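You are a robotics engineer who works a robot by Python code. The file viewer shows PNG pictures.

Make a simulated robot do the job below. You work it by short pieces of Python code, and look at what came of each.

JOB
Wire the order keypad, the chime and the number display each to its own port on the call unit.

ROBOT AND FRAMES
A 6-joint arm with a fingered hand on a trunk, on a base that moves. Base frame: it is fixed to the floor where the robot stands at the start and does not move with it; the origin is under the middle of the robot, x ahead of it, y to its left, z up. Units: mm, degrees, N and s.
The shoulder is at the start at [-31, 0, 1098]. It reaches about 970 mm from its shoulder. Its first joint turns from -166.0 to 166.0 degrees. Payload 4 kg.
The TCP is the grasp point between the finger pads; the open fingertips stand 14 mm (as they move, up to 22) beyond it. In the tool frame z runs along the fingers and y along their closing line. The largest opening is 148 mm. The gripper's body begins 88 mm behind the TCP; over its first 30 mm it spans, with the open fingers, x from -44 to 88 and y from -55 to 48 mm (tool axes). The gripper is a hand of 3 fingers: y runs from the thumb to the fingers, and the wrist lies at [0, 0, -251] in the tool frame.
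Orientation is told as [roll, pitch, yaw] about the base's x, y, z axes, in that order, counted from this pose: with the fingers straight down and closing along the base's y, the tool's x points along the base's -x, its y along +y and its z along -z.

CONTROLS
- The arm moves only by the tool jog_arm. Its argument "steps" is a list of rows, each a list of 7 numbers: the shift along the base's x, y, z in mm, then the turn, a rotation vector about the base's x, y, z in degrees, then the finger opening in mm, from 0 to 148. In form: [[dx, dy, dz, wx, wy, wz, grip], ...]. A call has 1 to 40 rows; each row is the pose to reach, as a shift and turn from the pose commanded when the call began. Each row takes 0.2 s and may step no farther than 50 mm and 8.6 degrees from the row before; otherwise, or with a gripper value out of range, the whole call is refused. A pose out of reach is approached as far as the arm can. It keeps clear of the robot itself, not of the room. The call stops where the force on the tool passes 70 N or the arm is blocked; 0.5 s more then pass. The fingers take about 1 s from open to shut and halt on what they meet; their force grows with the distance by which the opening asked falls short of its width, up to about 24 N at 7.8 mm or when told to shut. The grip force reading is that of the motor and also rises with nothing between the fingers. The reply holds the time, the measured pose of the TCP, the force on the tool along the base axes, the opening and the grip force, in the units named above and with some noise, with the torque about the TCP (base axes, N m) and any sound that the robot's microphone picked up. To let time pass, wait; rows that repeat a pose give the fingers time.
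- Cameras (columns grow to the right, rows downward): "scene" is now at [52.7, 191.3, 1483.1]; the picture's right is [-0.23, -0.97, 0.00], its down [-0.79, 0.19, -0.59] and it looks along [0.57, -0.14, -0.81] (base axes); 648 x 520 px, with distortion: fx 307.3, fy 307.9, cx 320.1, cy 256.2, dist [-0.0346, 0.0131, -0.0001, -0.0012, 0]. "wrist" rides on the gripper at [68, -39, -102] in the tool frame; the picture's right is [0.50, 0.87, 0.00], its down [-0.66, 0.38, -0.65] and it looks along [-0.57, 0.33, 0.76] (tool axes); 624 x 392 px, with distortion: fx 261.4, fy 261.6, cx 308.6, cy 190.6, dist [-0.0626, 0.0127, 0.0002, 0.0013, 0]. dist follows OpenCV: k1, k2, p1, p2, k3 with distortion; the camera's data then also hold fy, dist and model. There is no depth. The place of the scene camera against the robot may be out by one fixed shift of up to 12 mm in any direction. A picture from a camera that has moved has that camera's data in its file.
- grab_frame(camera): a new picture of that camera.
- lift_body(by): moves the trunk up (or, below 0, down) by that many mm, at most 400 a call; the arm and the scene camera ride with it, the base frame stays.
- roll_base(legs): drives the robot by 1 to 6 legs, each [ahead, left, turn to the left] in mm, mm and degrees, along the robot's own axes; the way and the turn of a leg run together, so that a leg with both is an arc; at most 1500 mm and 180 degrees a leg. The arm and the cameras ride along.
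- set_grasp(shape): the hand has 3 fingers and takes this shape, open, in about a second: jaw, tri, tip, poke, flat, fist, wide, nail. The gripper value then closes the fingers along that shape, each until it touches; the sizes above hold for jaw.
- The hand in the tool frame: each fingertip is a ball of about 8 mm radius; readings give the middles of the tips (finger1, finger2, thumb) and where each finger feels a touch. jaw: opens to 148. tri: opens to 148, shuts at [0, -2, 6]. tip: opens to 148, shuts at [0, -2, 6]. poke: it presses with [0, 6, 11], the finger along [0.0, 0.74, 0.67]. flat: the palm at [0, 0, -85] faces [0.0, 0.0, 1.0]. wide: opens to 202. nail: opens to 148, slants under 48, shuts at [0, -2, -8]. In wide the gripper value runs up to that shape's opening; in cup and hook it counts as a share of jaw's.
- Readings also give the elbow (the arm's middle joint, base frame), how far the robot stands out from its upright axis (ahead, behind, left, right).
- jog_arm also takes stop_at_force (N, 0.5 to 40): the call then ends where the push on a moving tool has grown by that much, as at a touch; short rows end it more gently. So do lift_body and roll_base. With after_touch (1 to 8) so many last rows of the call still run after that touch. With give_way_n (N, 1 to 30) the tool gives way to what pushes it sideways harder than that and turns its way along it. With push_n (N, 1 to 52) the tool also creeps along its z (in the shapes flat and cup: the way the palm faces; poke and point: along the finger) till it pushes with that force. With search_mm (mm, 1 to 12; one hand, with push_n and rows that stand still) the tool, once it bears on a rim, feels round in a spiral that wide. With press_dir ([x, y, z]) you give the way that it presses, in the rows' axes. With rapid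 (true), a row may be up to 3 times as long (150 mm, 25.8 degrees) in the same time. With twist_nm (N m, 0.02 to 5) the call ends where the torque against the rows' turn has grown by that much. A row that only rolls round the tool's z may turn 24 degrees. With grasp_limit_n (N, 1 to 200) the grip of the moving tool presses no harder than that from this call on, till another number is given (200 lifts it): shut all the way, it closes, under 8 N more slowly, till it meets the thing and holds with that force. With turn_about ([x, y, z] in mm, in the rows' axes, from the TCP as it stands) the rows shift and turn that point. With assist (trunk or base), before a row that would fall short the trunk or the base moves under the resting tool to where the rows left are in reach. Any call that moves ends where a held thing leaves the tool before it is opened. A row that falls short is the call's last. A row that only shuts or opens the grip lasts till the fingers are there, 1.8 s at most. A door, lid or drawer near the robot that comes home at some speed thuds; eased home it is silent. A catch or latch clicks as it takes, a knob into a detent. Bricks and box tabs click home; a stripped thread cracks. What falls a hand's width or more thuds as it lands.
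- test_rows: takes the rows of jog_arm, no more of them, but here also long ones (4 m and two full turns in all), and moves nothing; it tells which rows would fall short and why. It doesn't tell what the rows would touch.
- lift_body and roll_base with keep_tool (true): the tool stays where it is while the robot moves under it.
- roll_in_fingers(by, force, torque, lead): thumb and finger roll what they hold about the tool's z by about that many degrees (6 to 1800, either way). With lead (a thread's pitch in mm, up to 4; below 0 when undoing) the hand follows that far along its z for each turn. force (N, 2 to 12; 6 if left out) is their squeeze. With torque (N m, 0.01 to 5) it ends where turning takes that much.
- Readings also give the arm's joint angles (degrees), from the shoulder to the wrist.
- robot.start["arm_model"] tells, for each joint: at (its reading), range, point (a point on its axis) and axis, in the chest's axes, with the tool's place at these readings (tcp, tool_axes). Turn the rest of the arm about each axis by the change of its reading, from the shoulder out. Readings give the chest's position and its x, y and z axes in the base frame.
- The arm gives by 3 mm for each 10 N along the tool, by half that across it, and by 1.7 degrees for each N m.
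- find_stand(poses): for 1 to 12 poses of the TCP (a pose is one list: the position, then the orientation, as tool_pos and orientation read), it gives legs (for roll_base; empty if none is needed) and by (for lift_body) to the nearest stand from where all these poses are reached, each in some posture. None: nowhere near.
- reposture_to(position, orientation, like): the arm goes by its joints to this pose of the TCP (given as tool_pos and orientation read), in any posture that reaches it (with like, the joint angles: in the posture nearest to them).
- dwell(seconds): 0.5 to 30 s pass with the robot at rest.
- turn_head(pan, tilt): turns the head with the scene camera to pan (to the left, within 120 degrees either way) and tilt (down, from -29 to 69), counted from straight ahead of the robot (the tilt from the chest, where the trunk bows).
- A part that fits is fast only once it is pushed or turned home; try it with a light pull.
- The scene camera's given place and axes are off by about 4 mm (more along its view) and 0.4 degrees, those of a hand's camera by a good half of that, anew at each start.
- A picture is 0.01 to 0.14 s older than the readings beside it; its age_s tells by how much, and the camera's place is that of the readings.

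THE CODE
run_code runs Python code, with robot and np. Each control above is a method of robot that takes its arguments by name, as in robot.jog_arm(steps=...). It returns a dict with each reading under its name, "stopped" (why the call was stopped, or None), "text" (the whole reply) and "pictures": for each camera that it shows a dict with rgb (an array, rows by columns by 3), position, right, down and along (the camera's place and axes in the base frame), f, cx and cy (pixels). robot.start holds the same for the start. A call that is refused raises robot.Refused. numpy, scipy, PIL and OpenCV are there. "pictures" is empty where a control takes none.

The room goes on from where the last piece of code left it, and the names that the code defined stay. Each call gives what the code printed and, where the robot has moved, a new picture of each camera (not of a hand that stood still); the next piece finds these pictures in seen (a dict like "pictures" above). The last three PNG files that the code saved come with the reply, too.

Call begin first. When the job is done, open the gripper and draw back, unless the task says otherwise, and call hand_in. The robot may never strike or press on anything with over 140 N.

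Request:
begin()

```text
The code runs in /workdir/runs/start0.
time_s: 0.0
tool_pos: [343.5, -39.6, 1075.6]
orientation: [0.0, 0.0, -0.1]
wrist_force: [-0.9, 0.0, 0.0]
moment: [0.01, 0.03, 0.02]
gripper_width: 148.0
gripper_force: 0.0
shape: jaw
fingertips: [[70.9, 40.9, 6.1], [-71.4, 41.4, 6.1], [-0.2, -82.2, 6.0]]
joint angles: [6.8, -5.5, 0.0, 117.3, 1.2, 59.4, -97.3]
elbow: [29.8, -0.3, 1471.7]
trunk travel left (down, up): [-250.0, 67.0]
robot x, y, heading: [1.2, 5.2, -0.1]
stands out: [426.0, 293.0, 348.0, 260.0]
chest position: [-61.2, -0.2, 1102.5]
chest axes: [[0.988, 0.0, -0.1542], [0.0, 1.0, 0.0], [0.1542, 0.0, 0.988]]
head pan, tilt: [-13.3, 53.9]
at 0 s; pictures: scene, wrist
```

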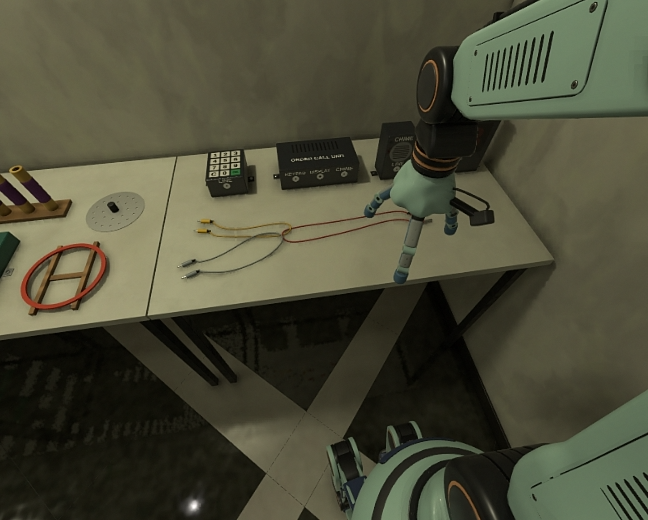

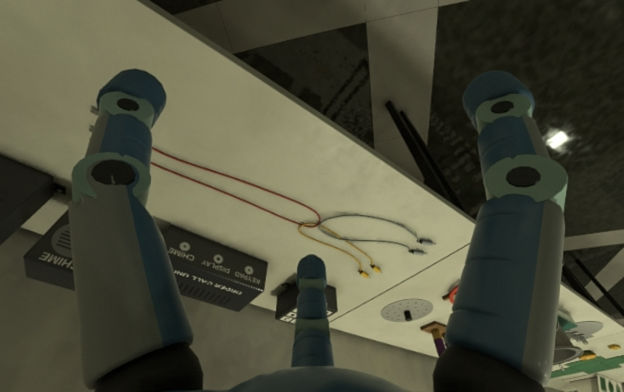

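```python
import cv2, json
from PIL import Image
s=robot.start
for k,v in s.items():
    if k not in('pictures',): print(k, v if k!='text' else '')
for c,p in s['pictures'].items():
    print(c,{k:(v if k!='rgb' else v.shape) for k,v in p.items()})
im=s['pictures']['scene']['rgb']
Image.fromarray(im[100:320,150:560]).resize((1640,880),Image.LANCZOS).save('a.png')
im=s['pictures']['wrist']['rgb']
Image.fromarray(im[::-1,::-1]).resize((1560,980),Image.LANCZOS).save('b.png')
```

```text
stopped None
text 
time_s 0.0
tool_pos [343.5, -39.6, 1075.6]
orientation [0.0, 0.0, -0.1]
wrist_force [-0.9, 0.0, 0.0]
moment [0.01, 0.03, 0.02]
gripper_width 148.0
gripper_force 0.0
shape jaw
fingertips [[70.9, 40.9, 6.1], [-71.4, 41.4, 6.1], [-0.2, -82.2, 6.0]]
joint angles [6.8, -5.5, 0.0, 117.3, 1.2, 59.4, -97.3]
elbow [29.8, -0.3, 1471.7]
trunk travel left (down, up) [-250.0, 67.0]
robot x, y, heading [1.2, 5.2, -0.1]
stands out [426.0, 293.0, 348.0, 260.0]
chest position [-61.2, -0.2, 1102.5]
chest axes [[0.988, 0.0, -0.1542], [0.0, 1.0, 0.0], [0.1542, 0.0, 0.988]]
head pan, tilt [-13.3, 53.9]
arm_model {'at': [6.81, -5.54, 0.0, 117.31, 1.22, 59.43, -97.35], 'range': [[-164.0, 164.0], [-84.0, 118.0], [0.0, 0.0], [2.0, 147.0], [-164.0, 164.0], [-115.0, 115.0], [-172.0, 172.0]], 'point': [[30.0, 0.0, -167.5], [30.0, 0.0, 0.0], [19.2, 1.3, 111.8], [31.7, -0.2, 376.3], [147.6, -14.0, 370.6], [364.4, -39.9, 283.5], [375.2, -39.9, 214.3]], 'axis': [[0.0, 0.0, -1.0], [0.1186, 0.9929, 0.0], [0.0, 0.0, 0.0], [0.1186, 0.9929, 0.0], [0.9222, -0.1101, -0.3708], [0.1264, 0.9918, 0.0197], [0.1542, 0.0, -0.988]], 'slides': [False, False, False, False, False, False, False], 'tcp': [403.0, -39.9, 35.8], 'tool_axes': [[-0.988, 0.0, -0.1542], [0.0, 1.0, 0.0], [0.1542, 0.0, -0.988]]}
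scene {'position': array([  52.7,  191.3, 1483.1]), 'right': array([-0.2305, -0.9731,  0.    ]), 'down': array([-0.7859,  0.1861, -0.5897]), 'along': array([ 0.5739, -0.1359, -0.8076]), 'f': 307.3, 'cx': 320.1, 'cy': 256.2, 'fy': 307.9, 'dist': array([-0.0346,  0.0131, -0.0001, -0.0012,  0.    ]), 'model': 'radial', 'age_s': 0.041, 'rgb': (520, 648, 3)}
wrist {'position': array([ 275.2,  -80.6, 1178.2]), 'right': array([-0.5008,  0.8656,  0.0009]), 'down': array([0.6552, 0.3783, 0.6539]), 'along': array([ 0.5656,  0.3281, -0.7566]), 'f': 261.4, 'cx': 308.6, 'cy': 190.6, 'fy': 261.6, 'dist': array([-0.0626,  0.0127,  0.0002,  0.0013,  0.    ]), 'model': 'radial', 'age_s': 0.03, 'rgb': (392, 624, 3)}
at 0 s; pictures: a.png, b.png
```

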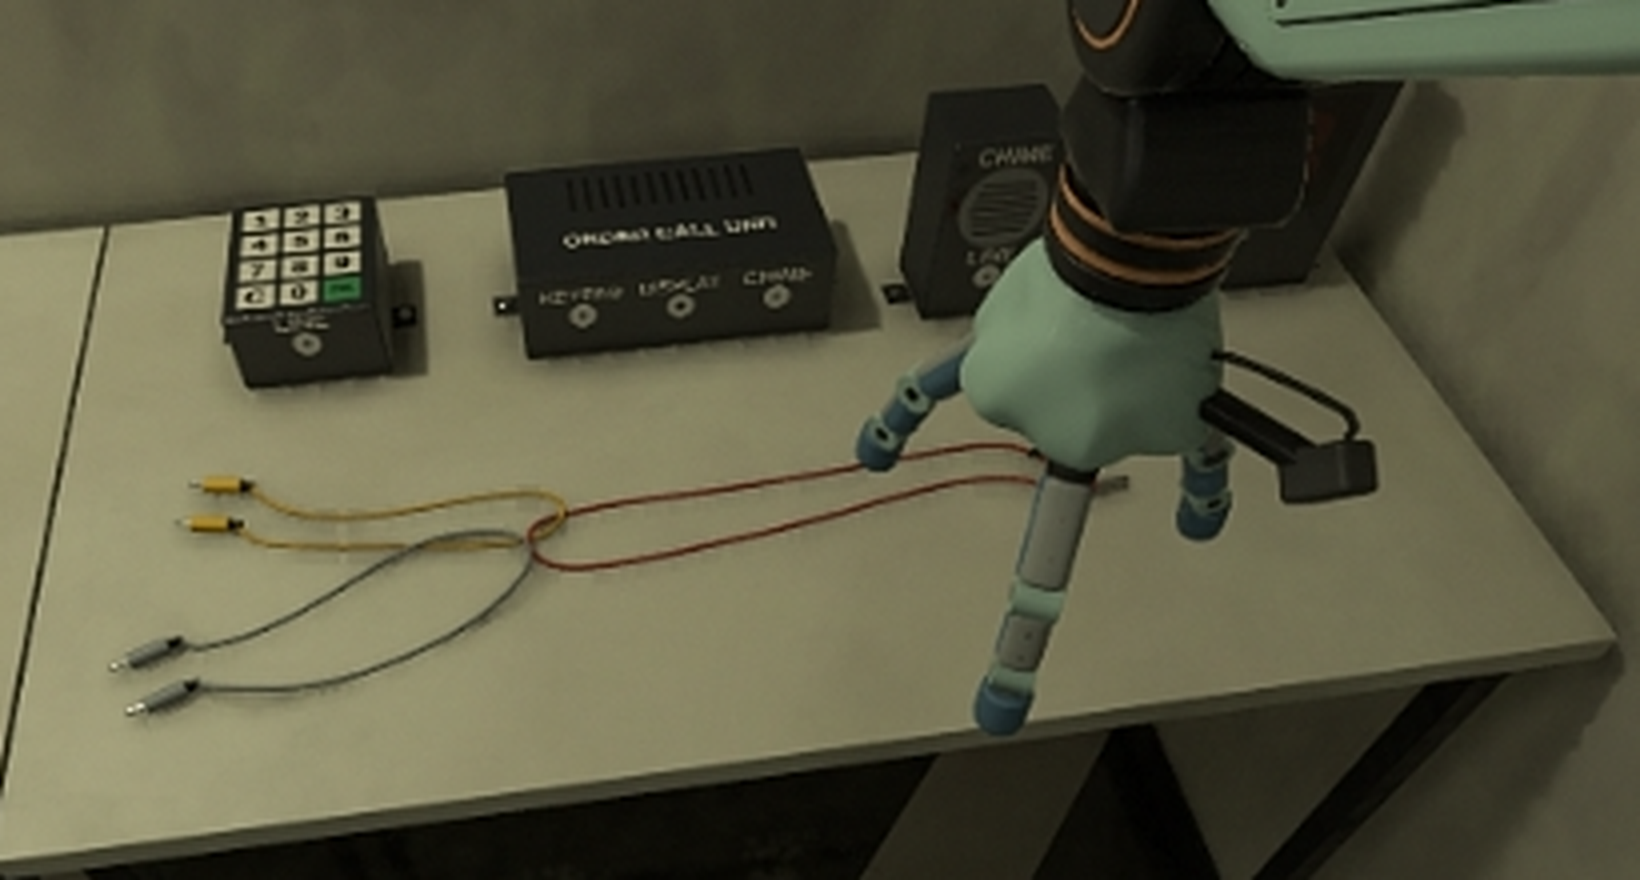

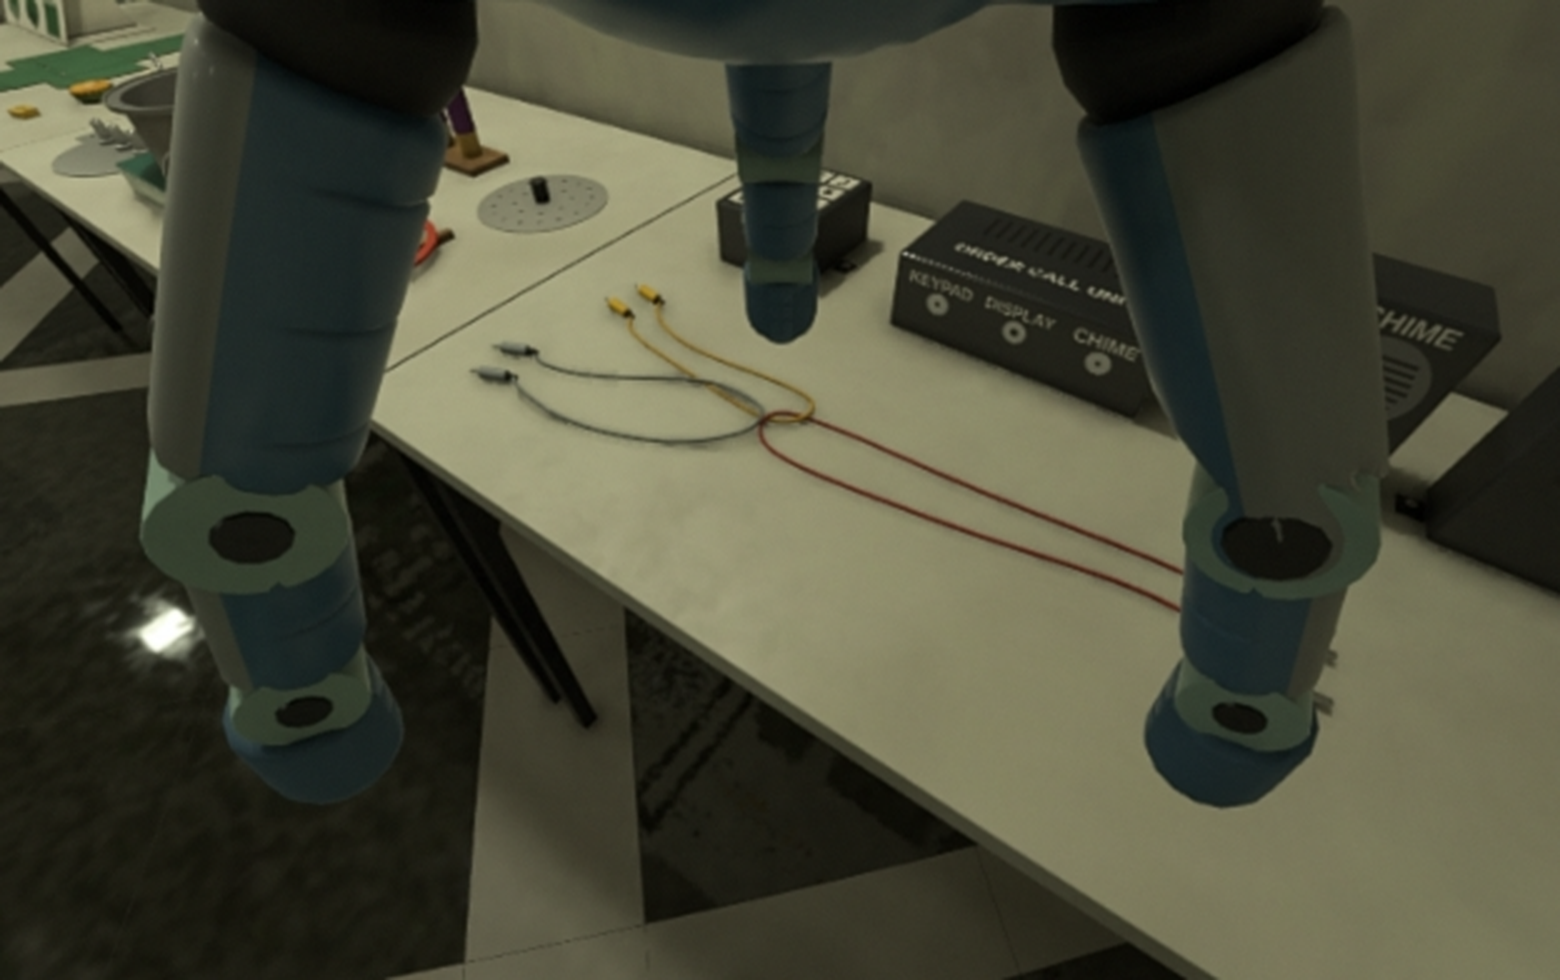

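```python
from scipy.spatial.transform import Rotation as Rot
def Kd(p):
    K=np.array([[p['f'],0,p['cx']],[0,p.get('fy',p['f']),p['cy']],[0,0,1.]])
    return K,np.array(p.get('dist',np.zeros(5)),float)
def Rc(p): return np.array([p['right'],p['down'],p['along']],float).T
def ray(p,uv):
    K,d=Kd(p)
    x=cv2.undistortPointsIter(np.array([[uv]],float),K,d,None,None,(3,50,1e-9))[0,0]
    v=Rc(p)@np.array([x[0],x[1],1.]); return np.array(p['position'],float),v/np.linalg.norm(v)
def onz(p,uv,z):
    o,v=ray(p,uv); return o+v*(z-o[2])/v[2]
def proj(p,P):
    K,d=Kd(p); P=np.atleast_2d(np.array(P,float))
    X=(P-np.array(p['position']))@Rc(p)
    return cv2.projectPoints(X,np.zeros(3),np.zeros(3),K,d)[0][:,0].squeeze()
def tri(obs):
    A=np.zeros((3,3));b=np.zeros(3)
    for p,uv in obs:
        o,v=ray(p,uv);M=np.eye(3)-np.outer(v,v);A+=M;b+=M@o
    X=np.linalg.solve(A,b)
    return X,[np.round(proj(p,X)-np.array(uv),1) for p,uv in obs]
np.set_printoptions(precision=1,suppress=True,linewidth=150)
S0=s['pictures']['scene'];W0=s['pictures']['wrist']
def sa(u,v): return (150+(u+.5)/4-.5,100+(v+.5)/4-.5)
def wb(u,v): return (623-((u+.5)/2.5-.5),391-((v+.5)/2.5-.5))
for n,a,b in [('kp port',(582,316),(937,304)),('disp',(680,306),(1013,332)),('chime',(776,296),(1097,363)),('y1',(222,485),(648,293)),('y2',(208,523),(619,307)),('g1',(150,653),(515,349)),('g2',(165,698),(493,375)),('unit corner',(530,358),(893,322))]:
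    print(n,tri([(S0,sa(*a)),(W0,wb(*b))]))
```

```text
kp port (array([872.6,  83.8, 800.5]), [array([-0. , -0.1]), array([ 0. , -0.1])])
disp (array([868.3,  -0.2, 798.4]), [array([-0.,  0.]), array([-0.,  0.])])
chime (array([869.3, -86.1, 792.7]), [array([-0., -0.]), array([ 0., -0.])])
y1 (array([772.8, 391. , 773. ]), [array([-0. ,  0.2]), array([-0.1,  0.2])])
y2 (array([734.9, 402.1, 772.7]), [array([0. , 0.3]), array([-0.1,  0.3])])
g1 (array([616.6, 441.6, 777.1]), [array([0.1, 0.4]), array([-0.2,  0.4])])
g2 (array([576.1, 431.2, 775.7]), [array([0.1, 0.5]), array([-0.2,  0.5])])
unit corner (array([878.7, 131.4, 758.7]), [array([-0. , -0.1]), array([ 0. , -0.1])])
at 0 s; pictures: none, as the robot has not moved
```

```python
for n,uv in [('edge L',(0,332)),('edge mid',(148,316)),('edge R',(553,260)),('back R',(487,168)),('back L',(178,156)),('leg foot',(215,384)),('leg foot2',(234,381)),('leg foot3',(412,380))]:
    print(n,onz(S0,uv,765),onz(S0,uv,0))
def R_of(o): # orientation [roll,pitch,yaw] -> tool axes matrix
    return Rot.from_euler('xyz',o,degrees=True).as_matrix()@np.diag([-1.,1,-1])
def o_of(R): return Rot.from_matrix(R@np.diag([-1.,1,-1])).as_euler('xyz',degrees=True)
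r=robot.turn_head(pan=-20,tilt=45)
print(r['text'])
print(r.keys())
```

```text
edge L [519.3 900.4 765. ] [1016.3 1655.9    0. ]
edge mid [480.5 541.6 765. ] [936.2 914.7  -0. ]
edge R [ 392.7 -588.6  765. ] [  755.  -1419.4     0. ]
back R [ 814.2 -627.3  765. ] [ 1625.4 -1499.5     0. ]
back L [1151.2  491.3  765. ] [2321.4  810.9    0. ]
leg foot [273.6 380.1 765. ] [508.9 581.3   0. ]
leg foot2 [270.5 338.2 765. ] [502.6 494.6   0. ]
leg foot3 [179.9 -51.7 765. ] [ 315.5 -310.7    0. ]
time_s: 1.1
tool_pos: [343.5, -39.6, 1075.6]
orientation: [0.0, 0.0, -0.1]
wrist_force: [0.4, -0.5, 0.0]
moment: [-0.01, -0.04, 0.02]
gripper_width: 148.0
gripper_force: 0.1
shape: jaw
fingertips: [[70.9, 40.9, 6.1], [-71.4, 41.4, 6.1], [-0.2, -82.2, 6.0]]
joint angles: [6.8, -5.5, 0.0, 117.3, 1.2, 59.4, -97.3]
elbow: [29.8, -0.3, 1471.7]
trunk travel left (down, up): [-250.0, 67.0]
robot x, y, heading: [1.2, 5.2, -0.1]
stands out: [426.0, 293.0, 356.0, 260.0]
chest position: [-61.2, -0.2, 1102.5]
chest axes: [[0.988, 0.0, -0.1542], [0.0, 1.0, 0.0], [0.1542, 0.0, 0.988]]
head pan, tilt: [-20.0, 45.0]
dict_keys(['stopped', 'text', 'time_s', 'tool_pos', 'orientation', 'wrist_force', 'moment', 'gripper_width', 'gripper_force', 'shape', 'fingertips', 'joint angles', 'elbow', 'trunk travel left (down, up)', 'robot x, y, heading', 'stands out', 'chest position', 'chest axes', 'head pan, tilt', 'pictures'])
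at 1 s; pictures: scene, wrist
```

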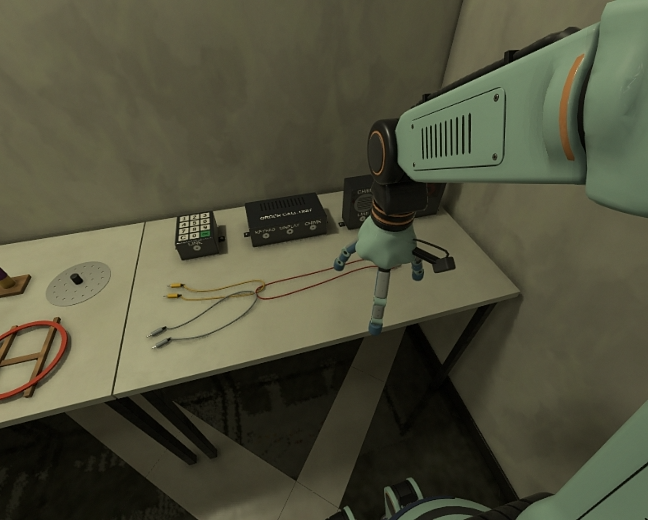

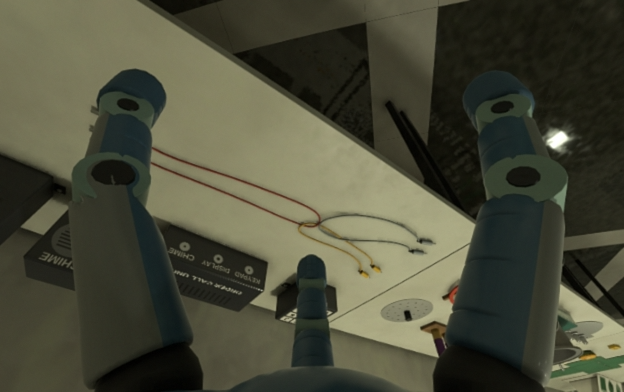

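```python
last={'r':r}
def st(): return last['r']
def brief(r):
    print('t',r['time_s'],'pos',r['tool_pos'],'o',r['orientation'],'F',r['wrist_force'],'M',r['moment'],'w',r['gripper_width'],'gf',r['gripper_force'],'stop',r['stopped'])
def call(fn,**k):
    r=fn(**k); last['r']=r; return r
G={'g':148}
def rows_to(pos,R=None,g=None,step=40,astep=7,hold=0,p0=None,R0=None):
    r=st()
    p0=np.array(r['tool_pos']) if p0 is None else np.array(p0,float)
    R0=R_of(r['orientation']) if R0 is None else R0
    if R is None: R=R0
    if g is None: g=G['g']
    d=np.array(pos,float)-p0; w=Rot.from_matrix(R@R0.T).as_rotvec(degrees=True)
    n=int(max(1,np.ceil(np.linalg.norm(d)/step),np.ceil(np.linalg.norm(w)/astep)))
    rows=[list(map(float,np.r_[d*(i+1)/n,w*(i+1)/n,g])) for i in range(n)]
    return rows+[rows[-1]]*hold
def goto(pos,R=None,g=None,step=40,astep=7,hold=0,quiet=False,**k):
    rows=rows_to(pos,R,g,step,astep,hold)
    if g is not None: G['g']=g
    assert len(rows)<=40,len(rows)
    r=call(robot.jog_arm,steps=rows,**k)
    if not quiet: brief(r)
    return r
def crop(p,box,sc,name,rot=False,gain=1.0):
    x0,y0,x1,y1=box
    im=p['rgb'][y0:y1,x0:x1]
    im=np.clip(im.astype(float)*gain,0,255).astype(np.uint8)
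    if rot: im=im[::-1,::-1]
    Image.fromarray(im).resize(((x1-x0)*sc,(y1-y0)*sc),Image.BICUBIC).save(name)
print(robot.test_rows(steps=rows_to([430,-330,1075],R_of([0,0,-30])))['text'])
r=goto([430,-330,1075],R_of([0,0,-30]))
print(r['text'])
```

```text
every row is in reach
fingertips at the last pose, as now bent (base frame): [[389.0, -259.0, 1070.0], [512.0, -330.0, 1070.0], [389.0, -401.0, 1070.0]]
t 3.3 pos [427.0, -331.6, 1076.4] o [0.0, 0.1, -29.7] F [0.6, -0.1, -0.6] M [-0.03, -0.01, 0.02] w 148.0 gf 0.0 stop None
time_s: 3.3
tool_pos: [427.0, -331.6, 1076.4]
orientation: [0.0, 0.1, -29.7]
wrist_force: [0.6, -0.1, -0.6]
moment: [-0.03, -0.01, 0.02]
gripper_width: 148.0
gripper_force: 0.0
shape: jaw
fingertips: [[70.9, 40.9, 6.1], [-71.4, 41.4, 6.1], [-0.2, -82.2, 6.0]]
joint angles: [38.5, 24.1, 0.0, 77.1, 5.7, 72.1, -100.3]
elbow: [164.4, -116.1, 1398.3]
joints allow a turn about the tool's z of: [270.0, -70.0]
trunk travel left (down, up): [-250.0, 67.0]
robot x, y, heading: [1.2, 5.3, -0.1]
stands out: [517.0, 293.0, 357.0, 415.0]
chest position: [-60.4, 1.5, 1103.1]
chest axes: [[0.9881, -0.0001, -0.1539], [0.0, 1.0, -0.0005], [0.1539, 0.0005, 0.9881]]
head pan, tilt: [-20.0, 44.9]
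at 3 s; pictures: scene, wrist
```

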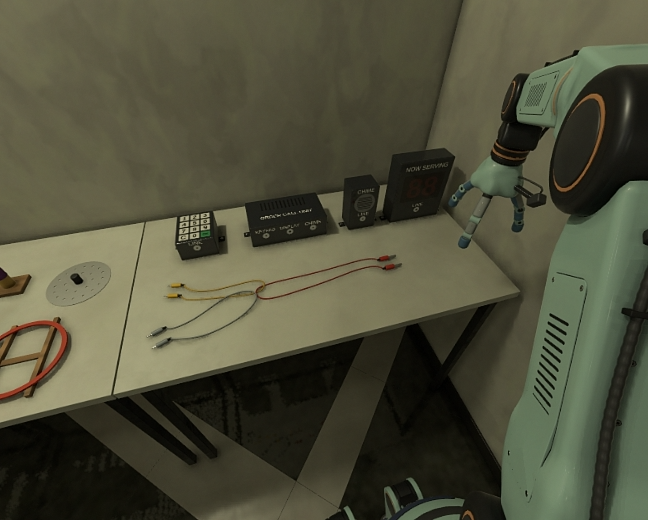

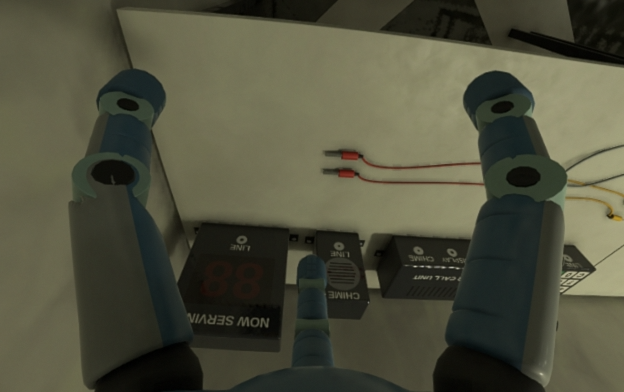

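```python
S1=seen['scene'];W1=seen['wrist']
crop(S1,(140,135,470,365),5,'a.png',gain=1.3)
crop(W1,(170,130,480,360),5,'b.png',rot=True,gain=1.4)
```

```text
at 3 s; pictures: a.png, b.png
```

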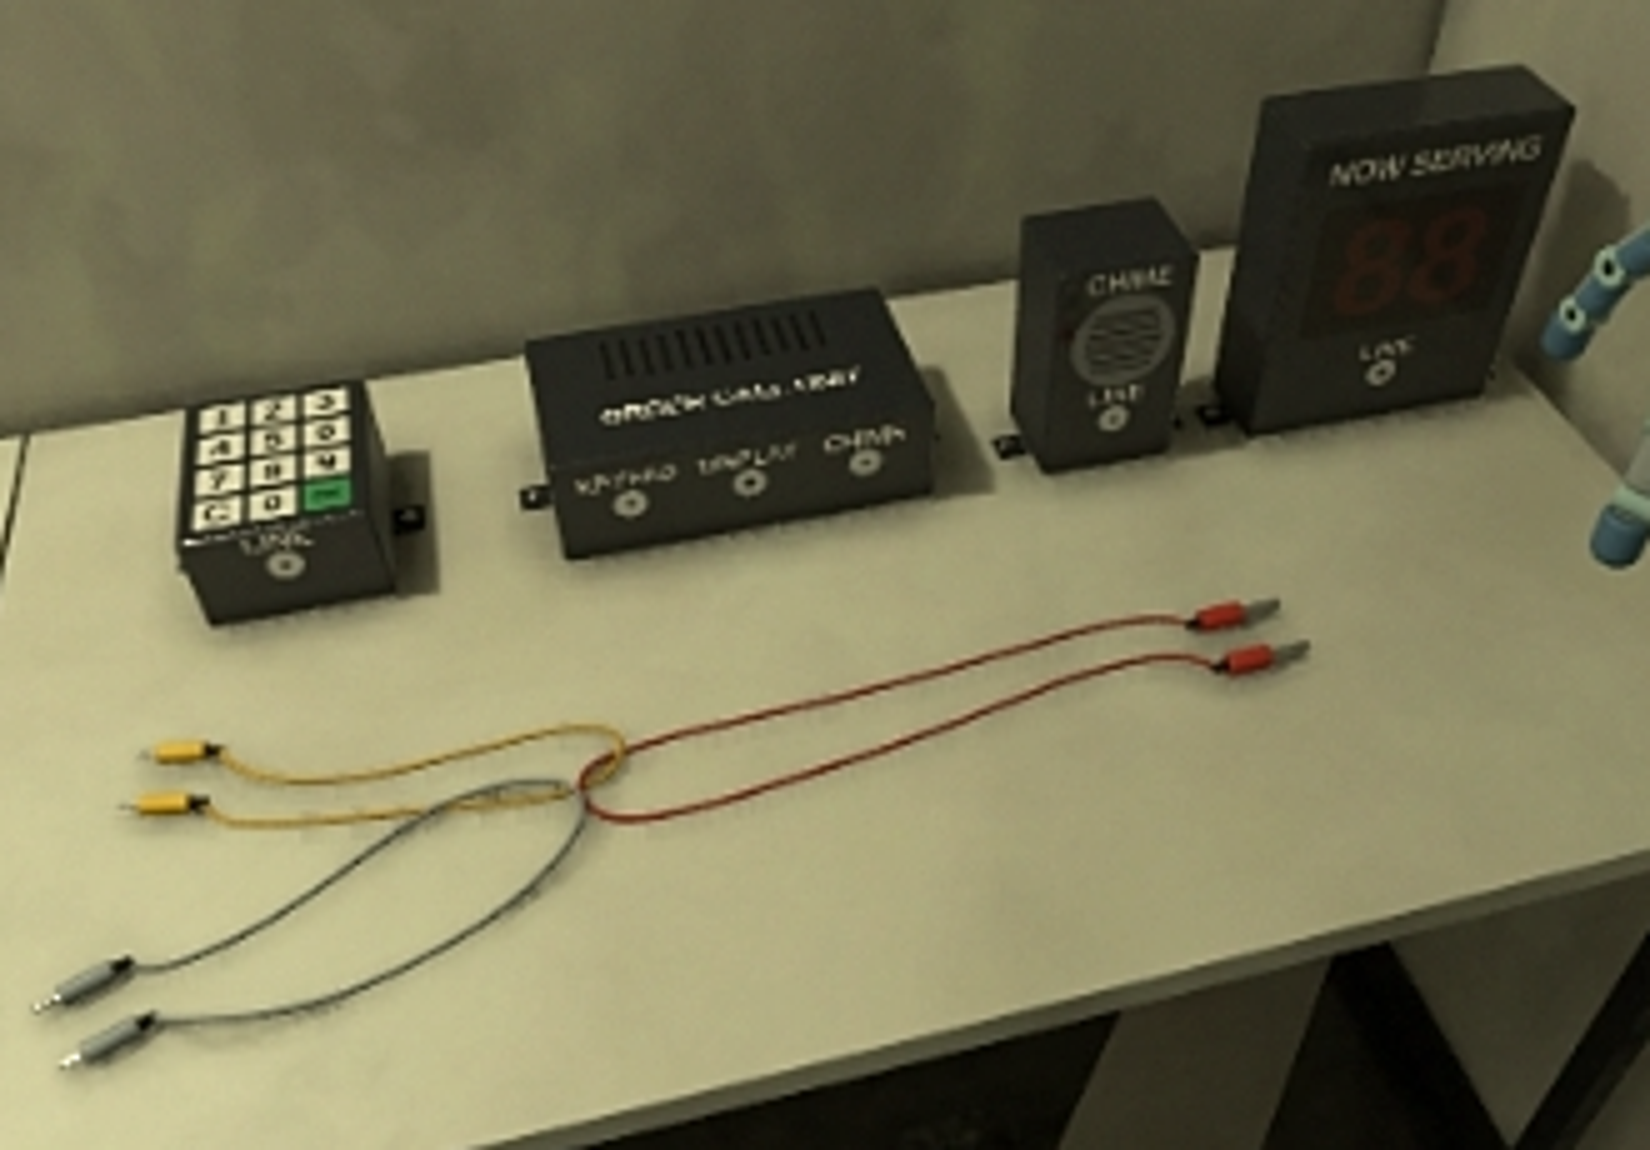

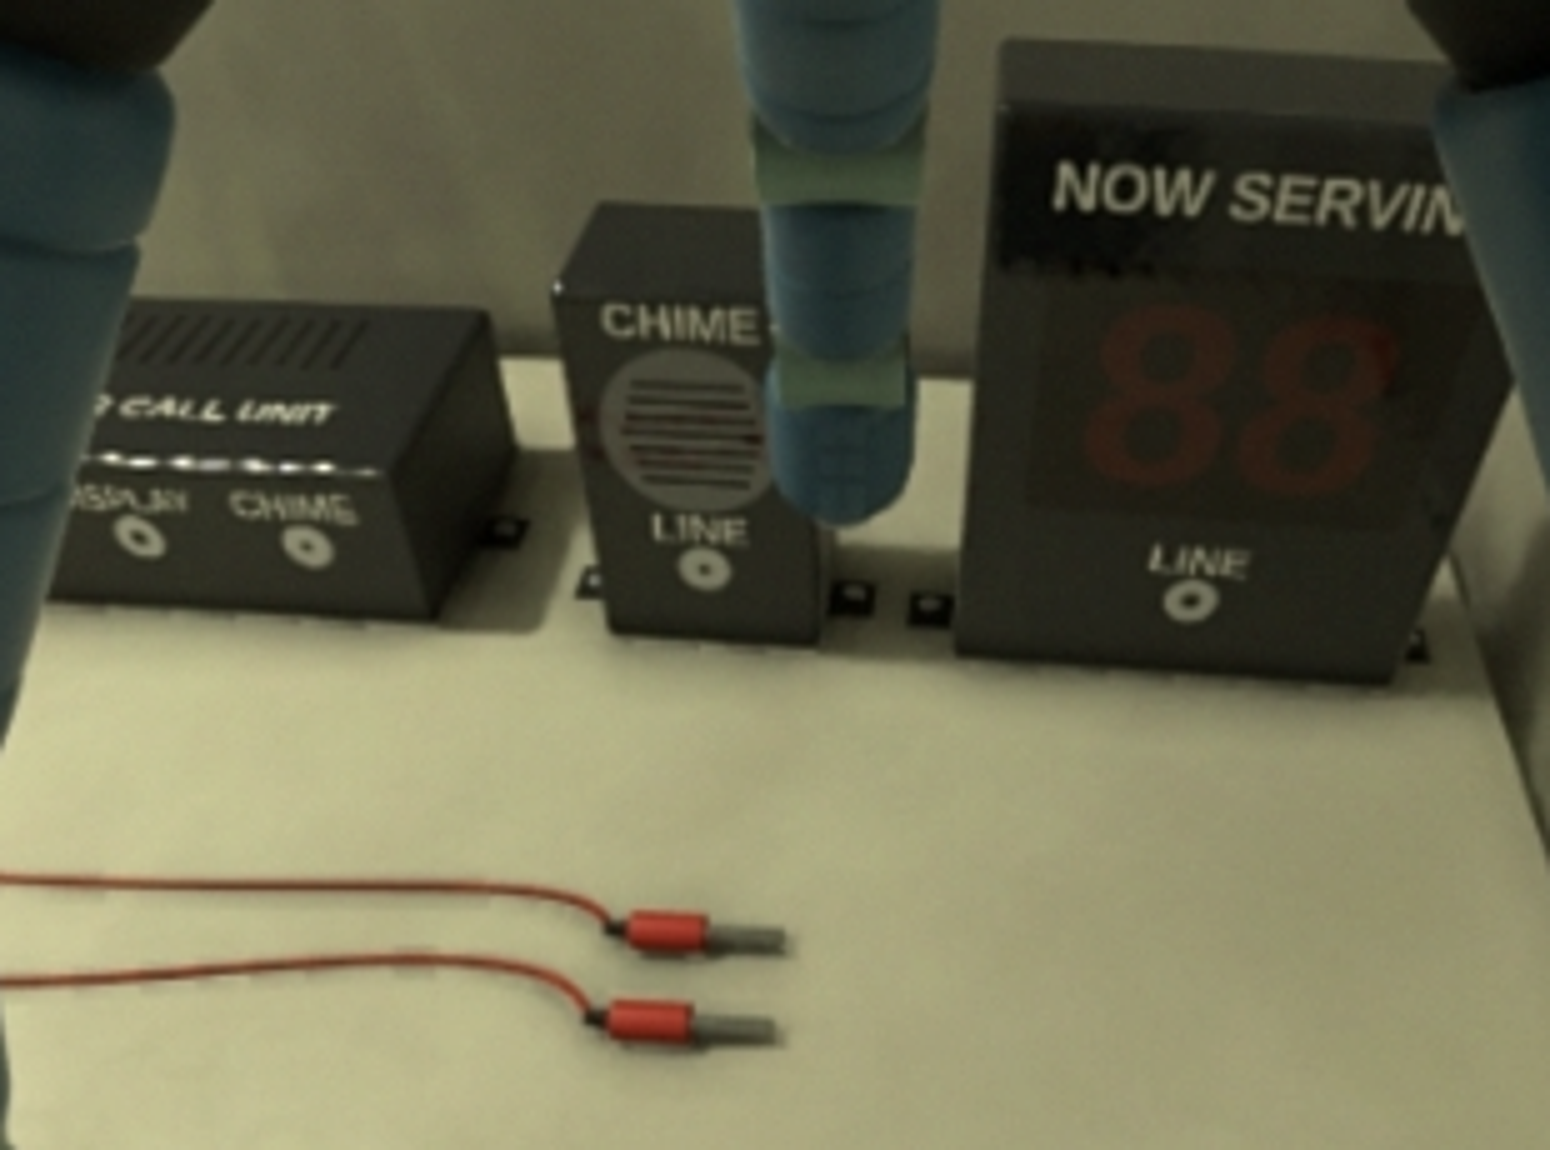

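```python
def cu(box,sc,u,v,rot=False):
    x0,y0,x1,y1=box
    if rot: return (x1-1-((u+.5)/sc-.5), y1-1-((v+.5)/sc-.5))
    return (x0+(u+.5)/sc-.5,y0+(v+.5)/sc-.5)
A=lambda u,v:cu((140,135,470,365),5,u,v)
B=lambda u,v:cu((170,130,480,360),5,u,v,True)
for n,a,b in [('u disp',(749,483),(140,538)),('u chime',(865,462),(308,547)),('chime',(1112,419),(705,569)),('display',(1381,372),(1190,601)),('r1',(1219,616),(667,932)),('r1tip',(1279,604),(785,940)),('r2',(1248,659),(650,1022)),('r2tip',(1308,648),(775,1031)),('unit BR',(931,493),(434,620)),('ch BL',(1044,472),(610,633)),('ch BR',(1169,452),(818,645)),('d BL',(1251,435),(957,654)),('d BR',(1482,394),(1391,684)),('d TL',(1291,141),(998,104)),('ch TL',(1053,272),(556,290))]:
    print(n,tri([(S1,A(*a)),(W1,B(*b))]))
print('keypad',onz(S1,A(286,565),797),onz(S1,A(213,625),762),onz(S1,A(396,594),762))
print('unit',onz(S1,A(568,560),762),onz(S1,A(931,493),762))
def plen(pts): 
    P=np.array([onz(S1,A(*q),765) for q in pts]); return np.linalg.norm(np.diff(P,axis=0),axis=1).sum()
print(plen([(220,752),(260,775),(330,781),(420,764),(520,736),(580,727),(622,745),(600,778),(560,792),(420,810),(300,823),(235,823),(208,805)]))
print(plen([(132,965),(180,965),(260,925),(350,860),(440,802),(520,782),(570,785),(586,810),(550,870),(470,930),(370,985),(270,1017),(158,1020)]))
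print(plen([(1190,622),(1140,620),(1050,640),(900,683),(700,730),(610,755),(582,785),(600,812),(650,818),(760,793),(950,725),(1100,668),(1170,657),(1215,667)]))
```

```text
u disp (array([847.1,   4.4, 818.1]), [array([-0. , -0.1]), array([ 0. , -0.1])])
u chime (array([841.7, -77.3, 816.9]), [array([0. , 0.1]), array([-0. ,  0.2])])
chime (array([ 832.3, -262.1,  811.7]), [array([0. , 0.2]), array([-0.1,  0.4])])
display (array([ 823.7, -484.5,  803.1]), [array([-0. ,  0.5]), array([-0.2,  0.8])])
r1 (array([ 652.9, -258.9,  779. ]), [array([0.3, 0.8]), array([0.1, 1.5])])
r1tip (array([ 652.1, -304.2,  775.5]), [array([0.3, 0.8]), array([0.1, 1.5])])
r2 (array([ 610.7, -256.9,  780.9]), [array([0.4, 0.8]), array([0.2, 1.6])])
r2tip (array([ 610.6, -302. ,  775.2]), [array([0.4, 0.7]), array([0.2, 1.4])])
unit BR (array([ 840.9, -126.5,  774.5]), [array([0. , 0.2]), array([-0. ,  0.3])])
ch BL (array([ 835.1, -212.9,  772.6]), [array([0.1, 0.5]), array([-0.1,  0.8])])
ch BR (array([ 830.3, -312.9,  768.5]), [array([0. , 0.3]), array([-0.1,  0.4])])
d BL (array([ 824.8, -379.4,  769.5]), [array([0.1, 0.5]), array([-0.1,  0.9])])
d BR (array([ 828.5, -596.1,  749.8]), [array([0. , 0.6]), array([-0.2,  1. ])])
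d TL (array([ 847.3, -380.6, 1003.9]), [array([ 0.2, -0.6]), array([ 0.5, -1.2])])
ch TL (array([ 846.4, -212.4,  937.1]), [array([-0. ,  0.2]), array([-0.1,  0.3])])
keypad [895.9 312.1 797. ] [893.8 369.6 762. ] [881.9 249.5 762. ]
unit [875.2 131.8 762. ] [ 855.6 -132.1  762. ]
533.4879938129209
567.0690295466148
856.2275952858241
at 3 s; pictures: none, as the robot has not moved
```

```python
r=goto([430,-100,1075],R_of([0,0,0]))
imgs=[]
for sh in ['jaw','tip','nail','tri']:
    r=call(robot.set_grasp,shape=sh)
    for g in [60,30,16,0]:
        r=call(robot.jog_arm,steps=[[0,0,0,0,0,0,g]]*2)
        print(sh,g,r['gripper_width'],r['gripper_force'],r['fingertips'])
        if g==16:
            imgs.append(robot.grab_frame(camera='wrist')['pictures']['wrist']['rgb'])
Image.fromarray(np.vstack([np.hstack(imgs[:2]),np.hstack(imgs[2:])])).save('a.png')
G['g']=0
```

```text
t 5.1 pos [429.7, -96.1, 1072.9] o [0.0, -0.1, -0.2] F [0.3, -0.6, -1.0] M [0.0, 0.01, -0.02] w 148.0 gf 0.0 stop None
jaw 60 59.8 0.1 [[32.0, 17.9, 5.7], [-30.7, 19.9, 6.4], [-0.7, -38.3, 4.9]]
jaw 30 29.5 0.2 [[18.5, 11.3, 5.5], [-18.3, 10.6, 5.3], [-0.4, -22.2, 6.9]]
jaw 16 16.5 0.2 [[12.5, 6.7, 5.6], [-12.1, 7.4, 5.5], [-0.8, -15.2, 4.8]]
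jaw 0 0.0 24.4 [[5.2, 3.7, 6.6], [-4.8, 4.7, 5.0], [-0.1, -5.0, 5.9]]
tip 60 59.3 0.1 [[31.6, 19.2, 6.3], [-32.1, 19.4, 6.2], [0.2, -37.3, 5.2]]
tip 30 28.7 0.1 [[18.6, 11.2, 6.9], [-20.1, 10.1, 5.1], [-0.1, -21.9, 5.6]]
tip 16 16.4 0.0 [[13.0, 8.2, 6.0], [-13.3, 7.6, 5.3], [0.1, -16.1, 6.4]]
tip 0 0.0 23.6 [[4.8, 2.9, 6.2], [-4.7, 3.0, 5.9], [0.3, -5.6, 4.1]]
nail 60 58.9 0.1 [[33.2, 19.1, -0.7], [-32.3, 17.8, -0.7], [-0.3, -38.2, -0.3]]
nail 30 30.8 0.1 [[20.1, 10.9, -8.1], [-19.6, 12.3, -7.7], [0.5, -24.0, -8.0]]
nail 16 16.6 0.2 [[13.0, 8.2, -9.2], [-13.7, 8.7, -9.5], [-0.1, -16.8, -7.7]]
nail 0 0.1 24.1 [[4.6, 5.0, -7.9], [-5.5, 3.7, -7.8], [0.5, -5.3, -8.7]]
tri 60 59.9 0.0 [[32.4, 18.4, 5.6], [-32.4, 19.0, 4.9], [-0.9, -38.5, 5.6]]
tri 30 29.4 0.0 [[19.8, 10.7, 6.3], [-20.4, 12.1, 5.5], [0.2, -23.0, 6.3]]
tri 16 16.7 0.2 [[11.3, 6.3, 4.3], [-10.6, 7.7, 4.6], [0.2, -13.8, 5.3]]
tri 0 0.0 24.0 [[5.0, 2.9, 6.3], [-5.3, 2.4, 6.2], [0.3, -4.7, 5.7]]
at 35 s; pictures: scene, wrist, a.png
```

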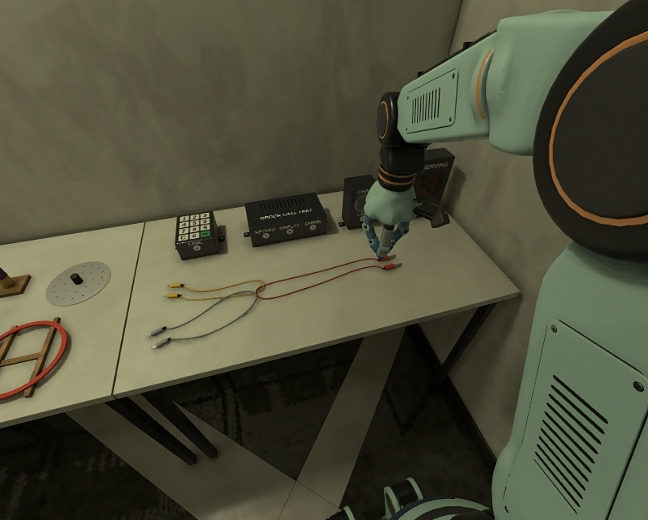

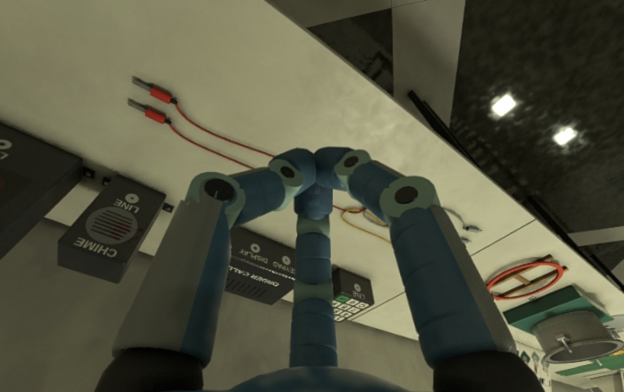

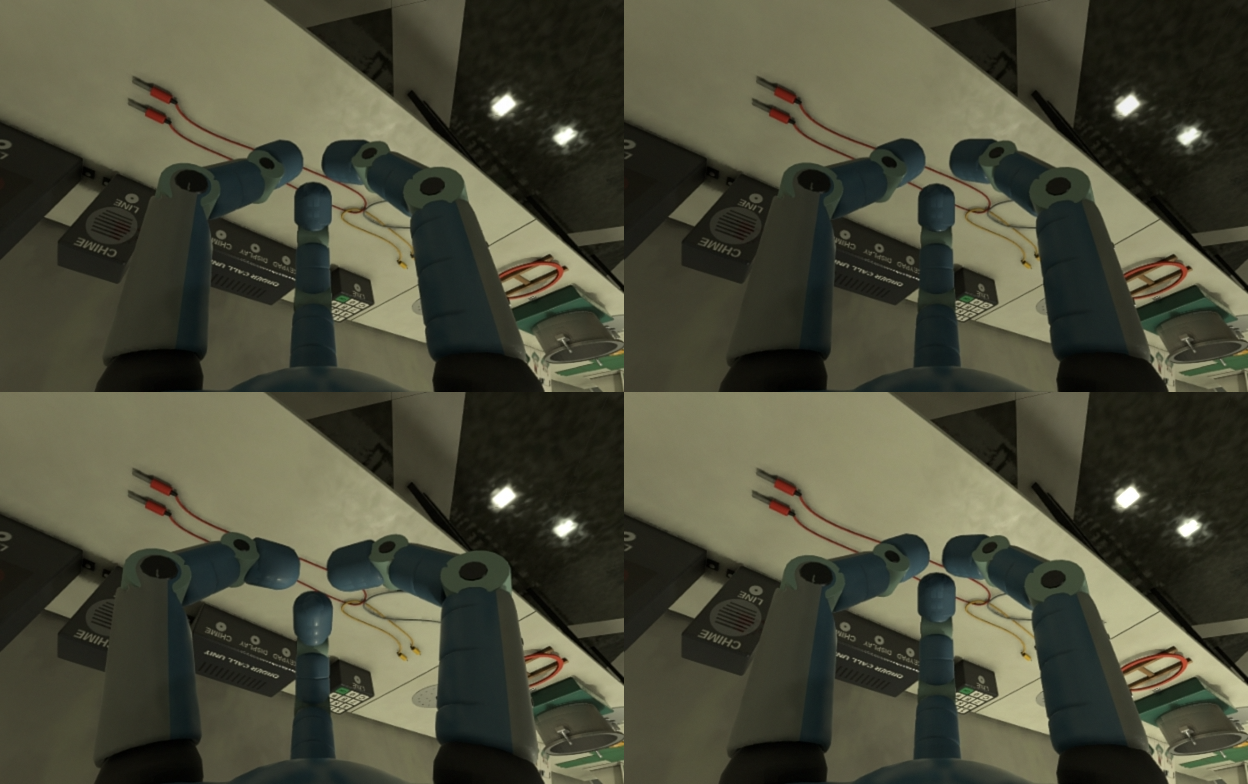

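```python
r=call(robot.set_grasp,shape='jaw'); G['g']=148
r=call(robot.turn_head,pan=-20,tilt=69)
S=robot.grab_frame(camera='scene')['pictures']['scene']
crop(S,(0,0,648,520),2,'a.png',gain=1.8)
print(r['text'])
print(robot.find_stand(poses=[[820,-485,810,0,-20,-4],[650,-260,775,0,0,-90],[830,0,810,0,-20,-4]])['text'])
print(robot.find_stand(poses=[[860,310,810,0,-20,-4],[770,390,775,0,0,90],[830,80,810,0,-20,-4]])['text'])
```

```text
time_s: 37.0
tool_pos: [429.6, -96.1, 1072.9]
orientation: [0.1, -0.2, -0.2]
wrist_force: [0.4, -0.1, -0.4]
moment: [0.01, 0.0, -0.03]
gripper_width: 146.3
gripper_force: 0.1
shape: jaw
fingertips: [[70.3, 40.3, 6.4], [-70.8, 41.2, 5.9], [0.0, -82.4, 5.3]]
joint angles: [13.1, 8.2, 0.0, 99.9, 2.4, 63.3, -103.8]
elbow: [114.4, -22.8, 1449.0]
trunk travel left (down, up): [-250.0, 67.0]
robot x, y, heading: [1.2, 5.2, -0.1]
stands out: [512.0, 293.0, 346.0, 260.0]
chest position: [-59.8, -0.3, 1103.5]
chest axes: [[0.988, 0.0, -0.1542], [0.0, 1.0, 0.0], [0.1542, 0.0, 0.988]]
head pan, tilt: [-20.0, 68.8]
legs: [[300.0, -150.0, 0.0]]
by: 0.0
legs: [[300.0, 150.0, 0.0]]
by: 0.0
at 37 s; pictures: scene, wrist, a.png
```

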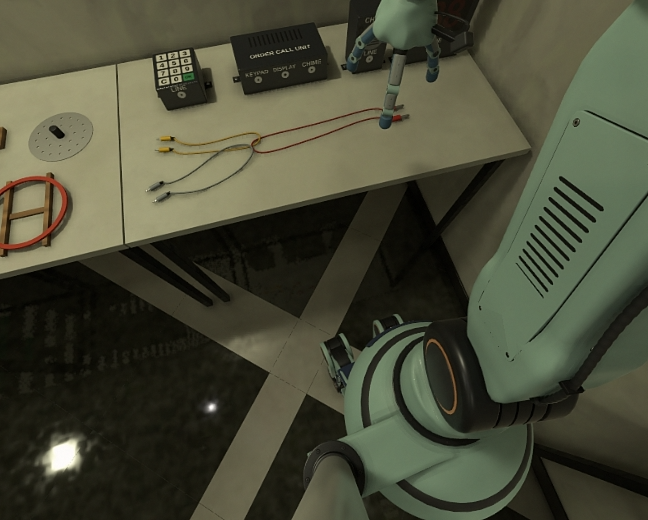

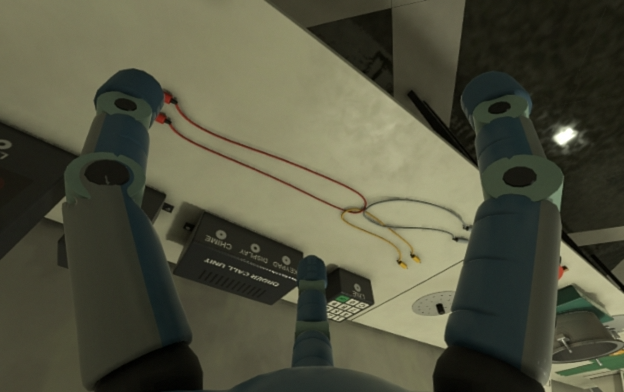

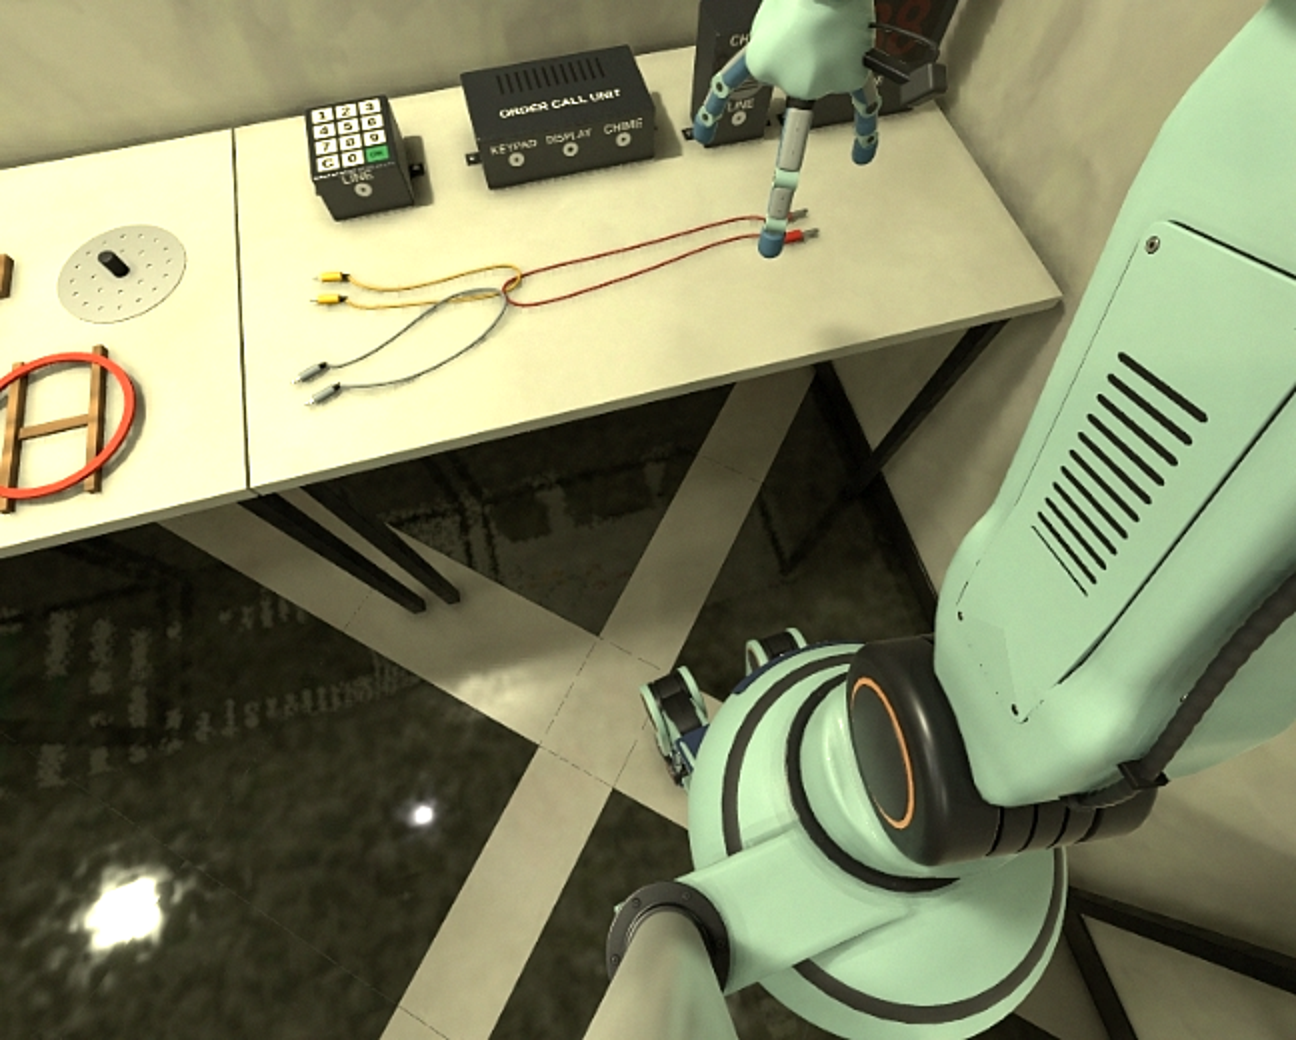

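```python
for uv in [(346,390),(355,362),(375,338),(400,325),(425,322),(322,345),(340,333),(378,316),(400,314)]:
    print(uv,onz(S,uv,900),onz(S,uv,762),onz(S,uv,100))
for uv in [(125,246),(530,150),(210,305),(228,300),(432,245)]:
    print(uv,onz(S,uv,762),onz(S,uv,0))
```

```text
(346, 390) [ -6.6 156.1 900. ] [-15.8 147.9 762. ] [-59.6 108.9 100. ]
(355, 362) [ 30.  124.7 900. ] [ 29.9 108.9 762. ] [ 29.   33.1 100. ]
(375, 338) [ 55.6  75.6 900. ] [ 61.6  47.7 762. ] [ 90.6 -85.7 100. ]
(400, 325) [ 61.   23.5 900. ] [ 68.4 -17.1 762. ] [ 103.7 -211.5  100. ]
(425, 322) [ 50. -22. 900.] [ 54.7 -73.7 762. ] [  77.2 -321.5  100. ]
(322, 345) [ 76.8 169.  900. ] [ 88.1 164.  762. ] [142.  140.1 100. ]
(340, 333) [ 85.3 131.3 900. ] [ 98.7 117.2 762. ] [162.6  49.2 100. ]
(378, 316) [ 89.8  54.6 900. ] [104.3  21.7 762. ] [ 173.5 -136.2  100. ]
(400, 314) [ 79.2  14.9 900. ] [ 91.  -27.7 762. ] [ 147.8 -232.2  100. ]
(125, 246) [480. 547. 762.] [967.1 934.9   0. ]
(530, 150) [ 388.6 -586.9  762. ] [  776.7 -1428.8     0. ]
(210, 305) [260.3 377.5 762. ] [509.3 581.6   0. ]
(228, 300) [257.6 335.2 762. ] [503.6 493.5   0. ]
(432, 245) [ 219.7 -177.2  762. ] [ 424.6 -574.6    0. ]
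at 37 s; pictures: none, as the robot has not moved
```

```python
r=call(robot.turn_head,pan=-15,tilt=55)
r=call(robot.roll_base,legs=[[250,-60,0]])
print(r['text'])
```

```text
time_s: 40.3
tool_pos: [674.7, -159.0, 1072.0]
orientation: [0.1, 0.0, -0.4]
wrist_force: [-0.6, -0.3, 0.4]
moment: [0.0, -0.02, -0.01]
gripper_width: 146.3
gripper_force: 0.0
shape: jaw
fingertips: [[69.6, 41.1, 5.6], [-70.8, 41.2, 5.9], [0.0, -82.4, 5.3]]
joint angles: [13.1, 8.1, 0.0, 100.0, 2.4, 63.2, -103.8]
elbow: [354.4, -79.9, 1445.3]
trunk travel left (down, up): [-250.0, 67.0]
robot x, y, heading: [244.4, -61.3, -0.2]
stands out: [513.0, 292.0, 349.0, 260.0]
chest position: [185.1, -59.2, 1103.2]
chest axes: [[0.988, -0.0025, -0.1545], [0.0026, 1.0, 0.0002], [0.1545, -0.0006, 0.988]]
head pan, tilt: [-15.1, 55.0]
at 40 s; pictures: scene, wrist
```

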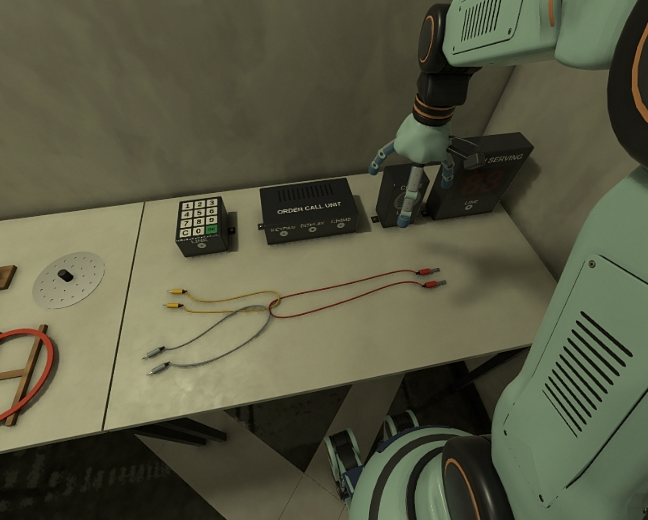

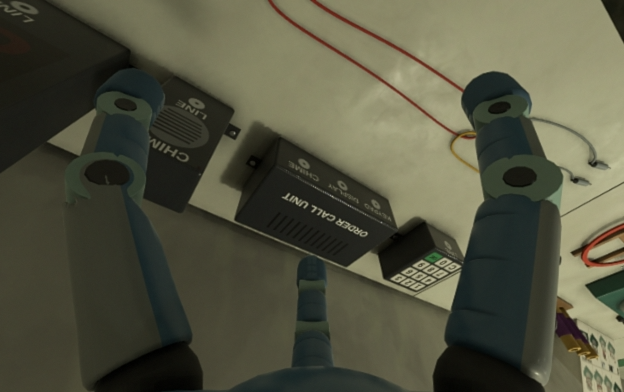

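```python
r=goto([560,-270,950],R_of([0,0,-30]))
Wa=robot.grab_frame(camera='wrist')['pictures']['wrist']
r=goto([590,-275,840],R_of([0,0,-30]),hold=2)
Wb=robot.grab_frame(camera='wrist')['pictures']['wrist']
crop(Wb,(170,60,470,260),5,'a.png',rot=True,gain=1.3)
crop(Wa,(170,60,470,260),5,'b.png',rot=True,gain=1.3)
```

```text
t 42.2 pos [559.6, -269.7, 951.8] o [0.2, -0.1, -30.3] F [-0.2, 0.0, -0.4] M [0.01, -0.01, 0.01] w 146.3 gf 0.1 stop None
t 43.5 pos [591.1, -275.0, 838.4] o [-0.1, 0.2, -29.9] F [-1.0, -0.7, 0.2] M [0.0, -0.01, -0.03] w 146.3 gf 0.1 stop None
at 44 s; pictures: scene, wrist, a.png, b.png
```

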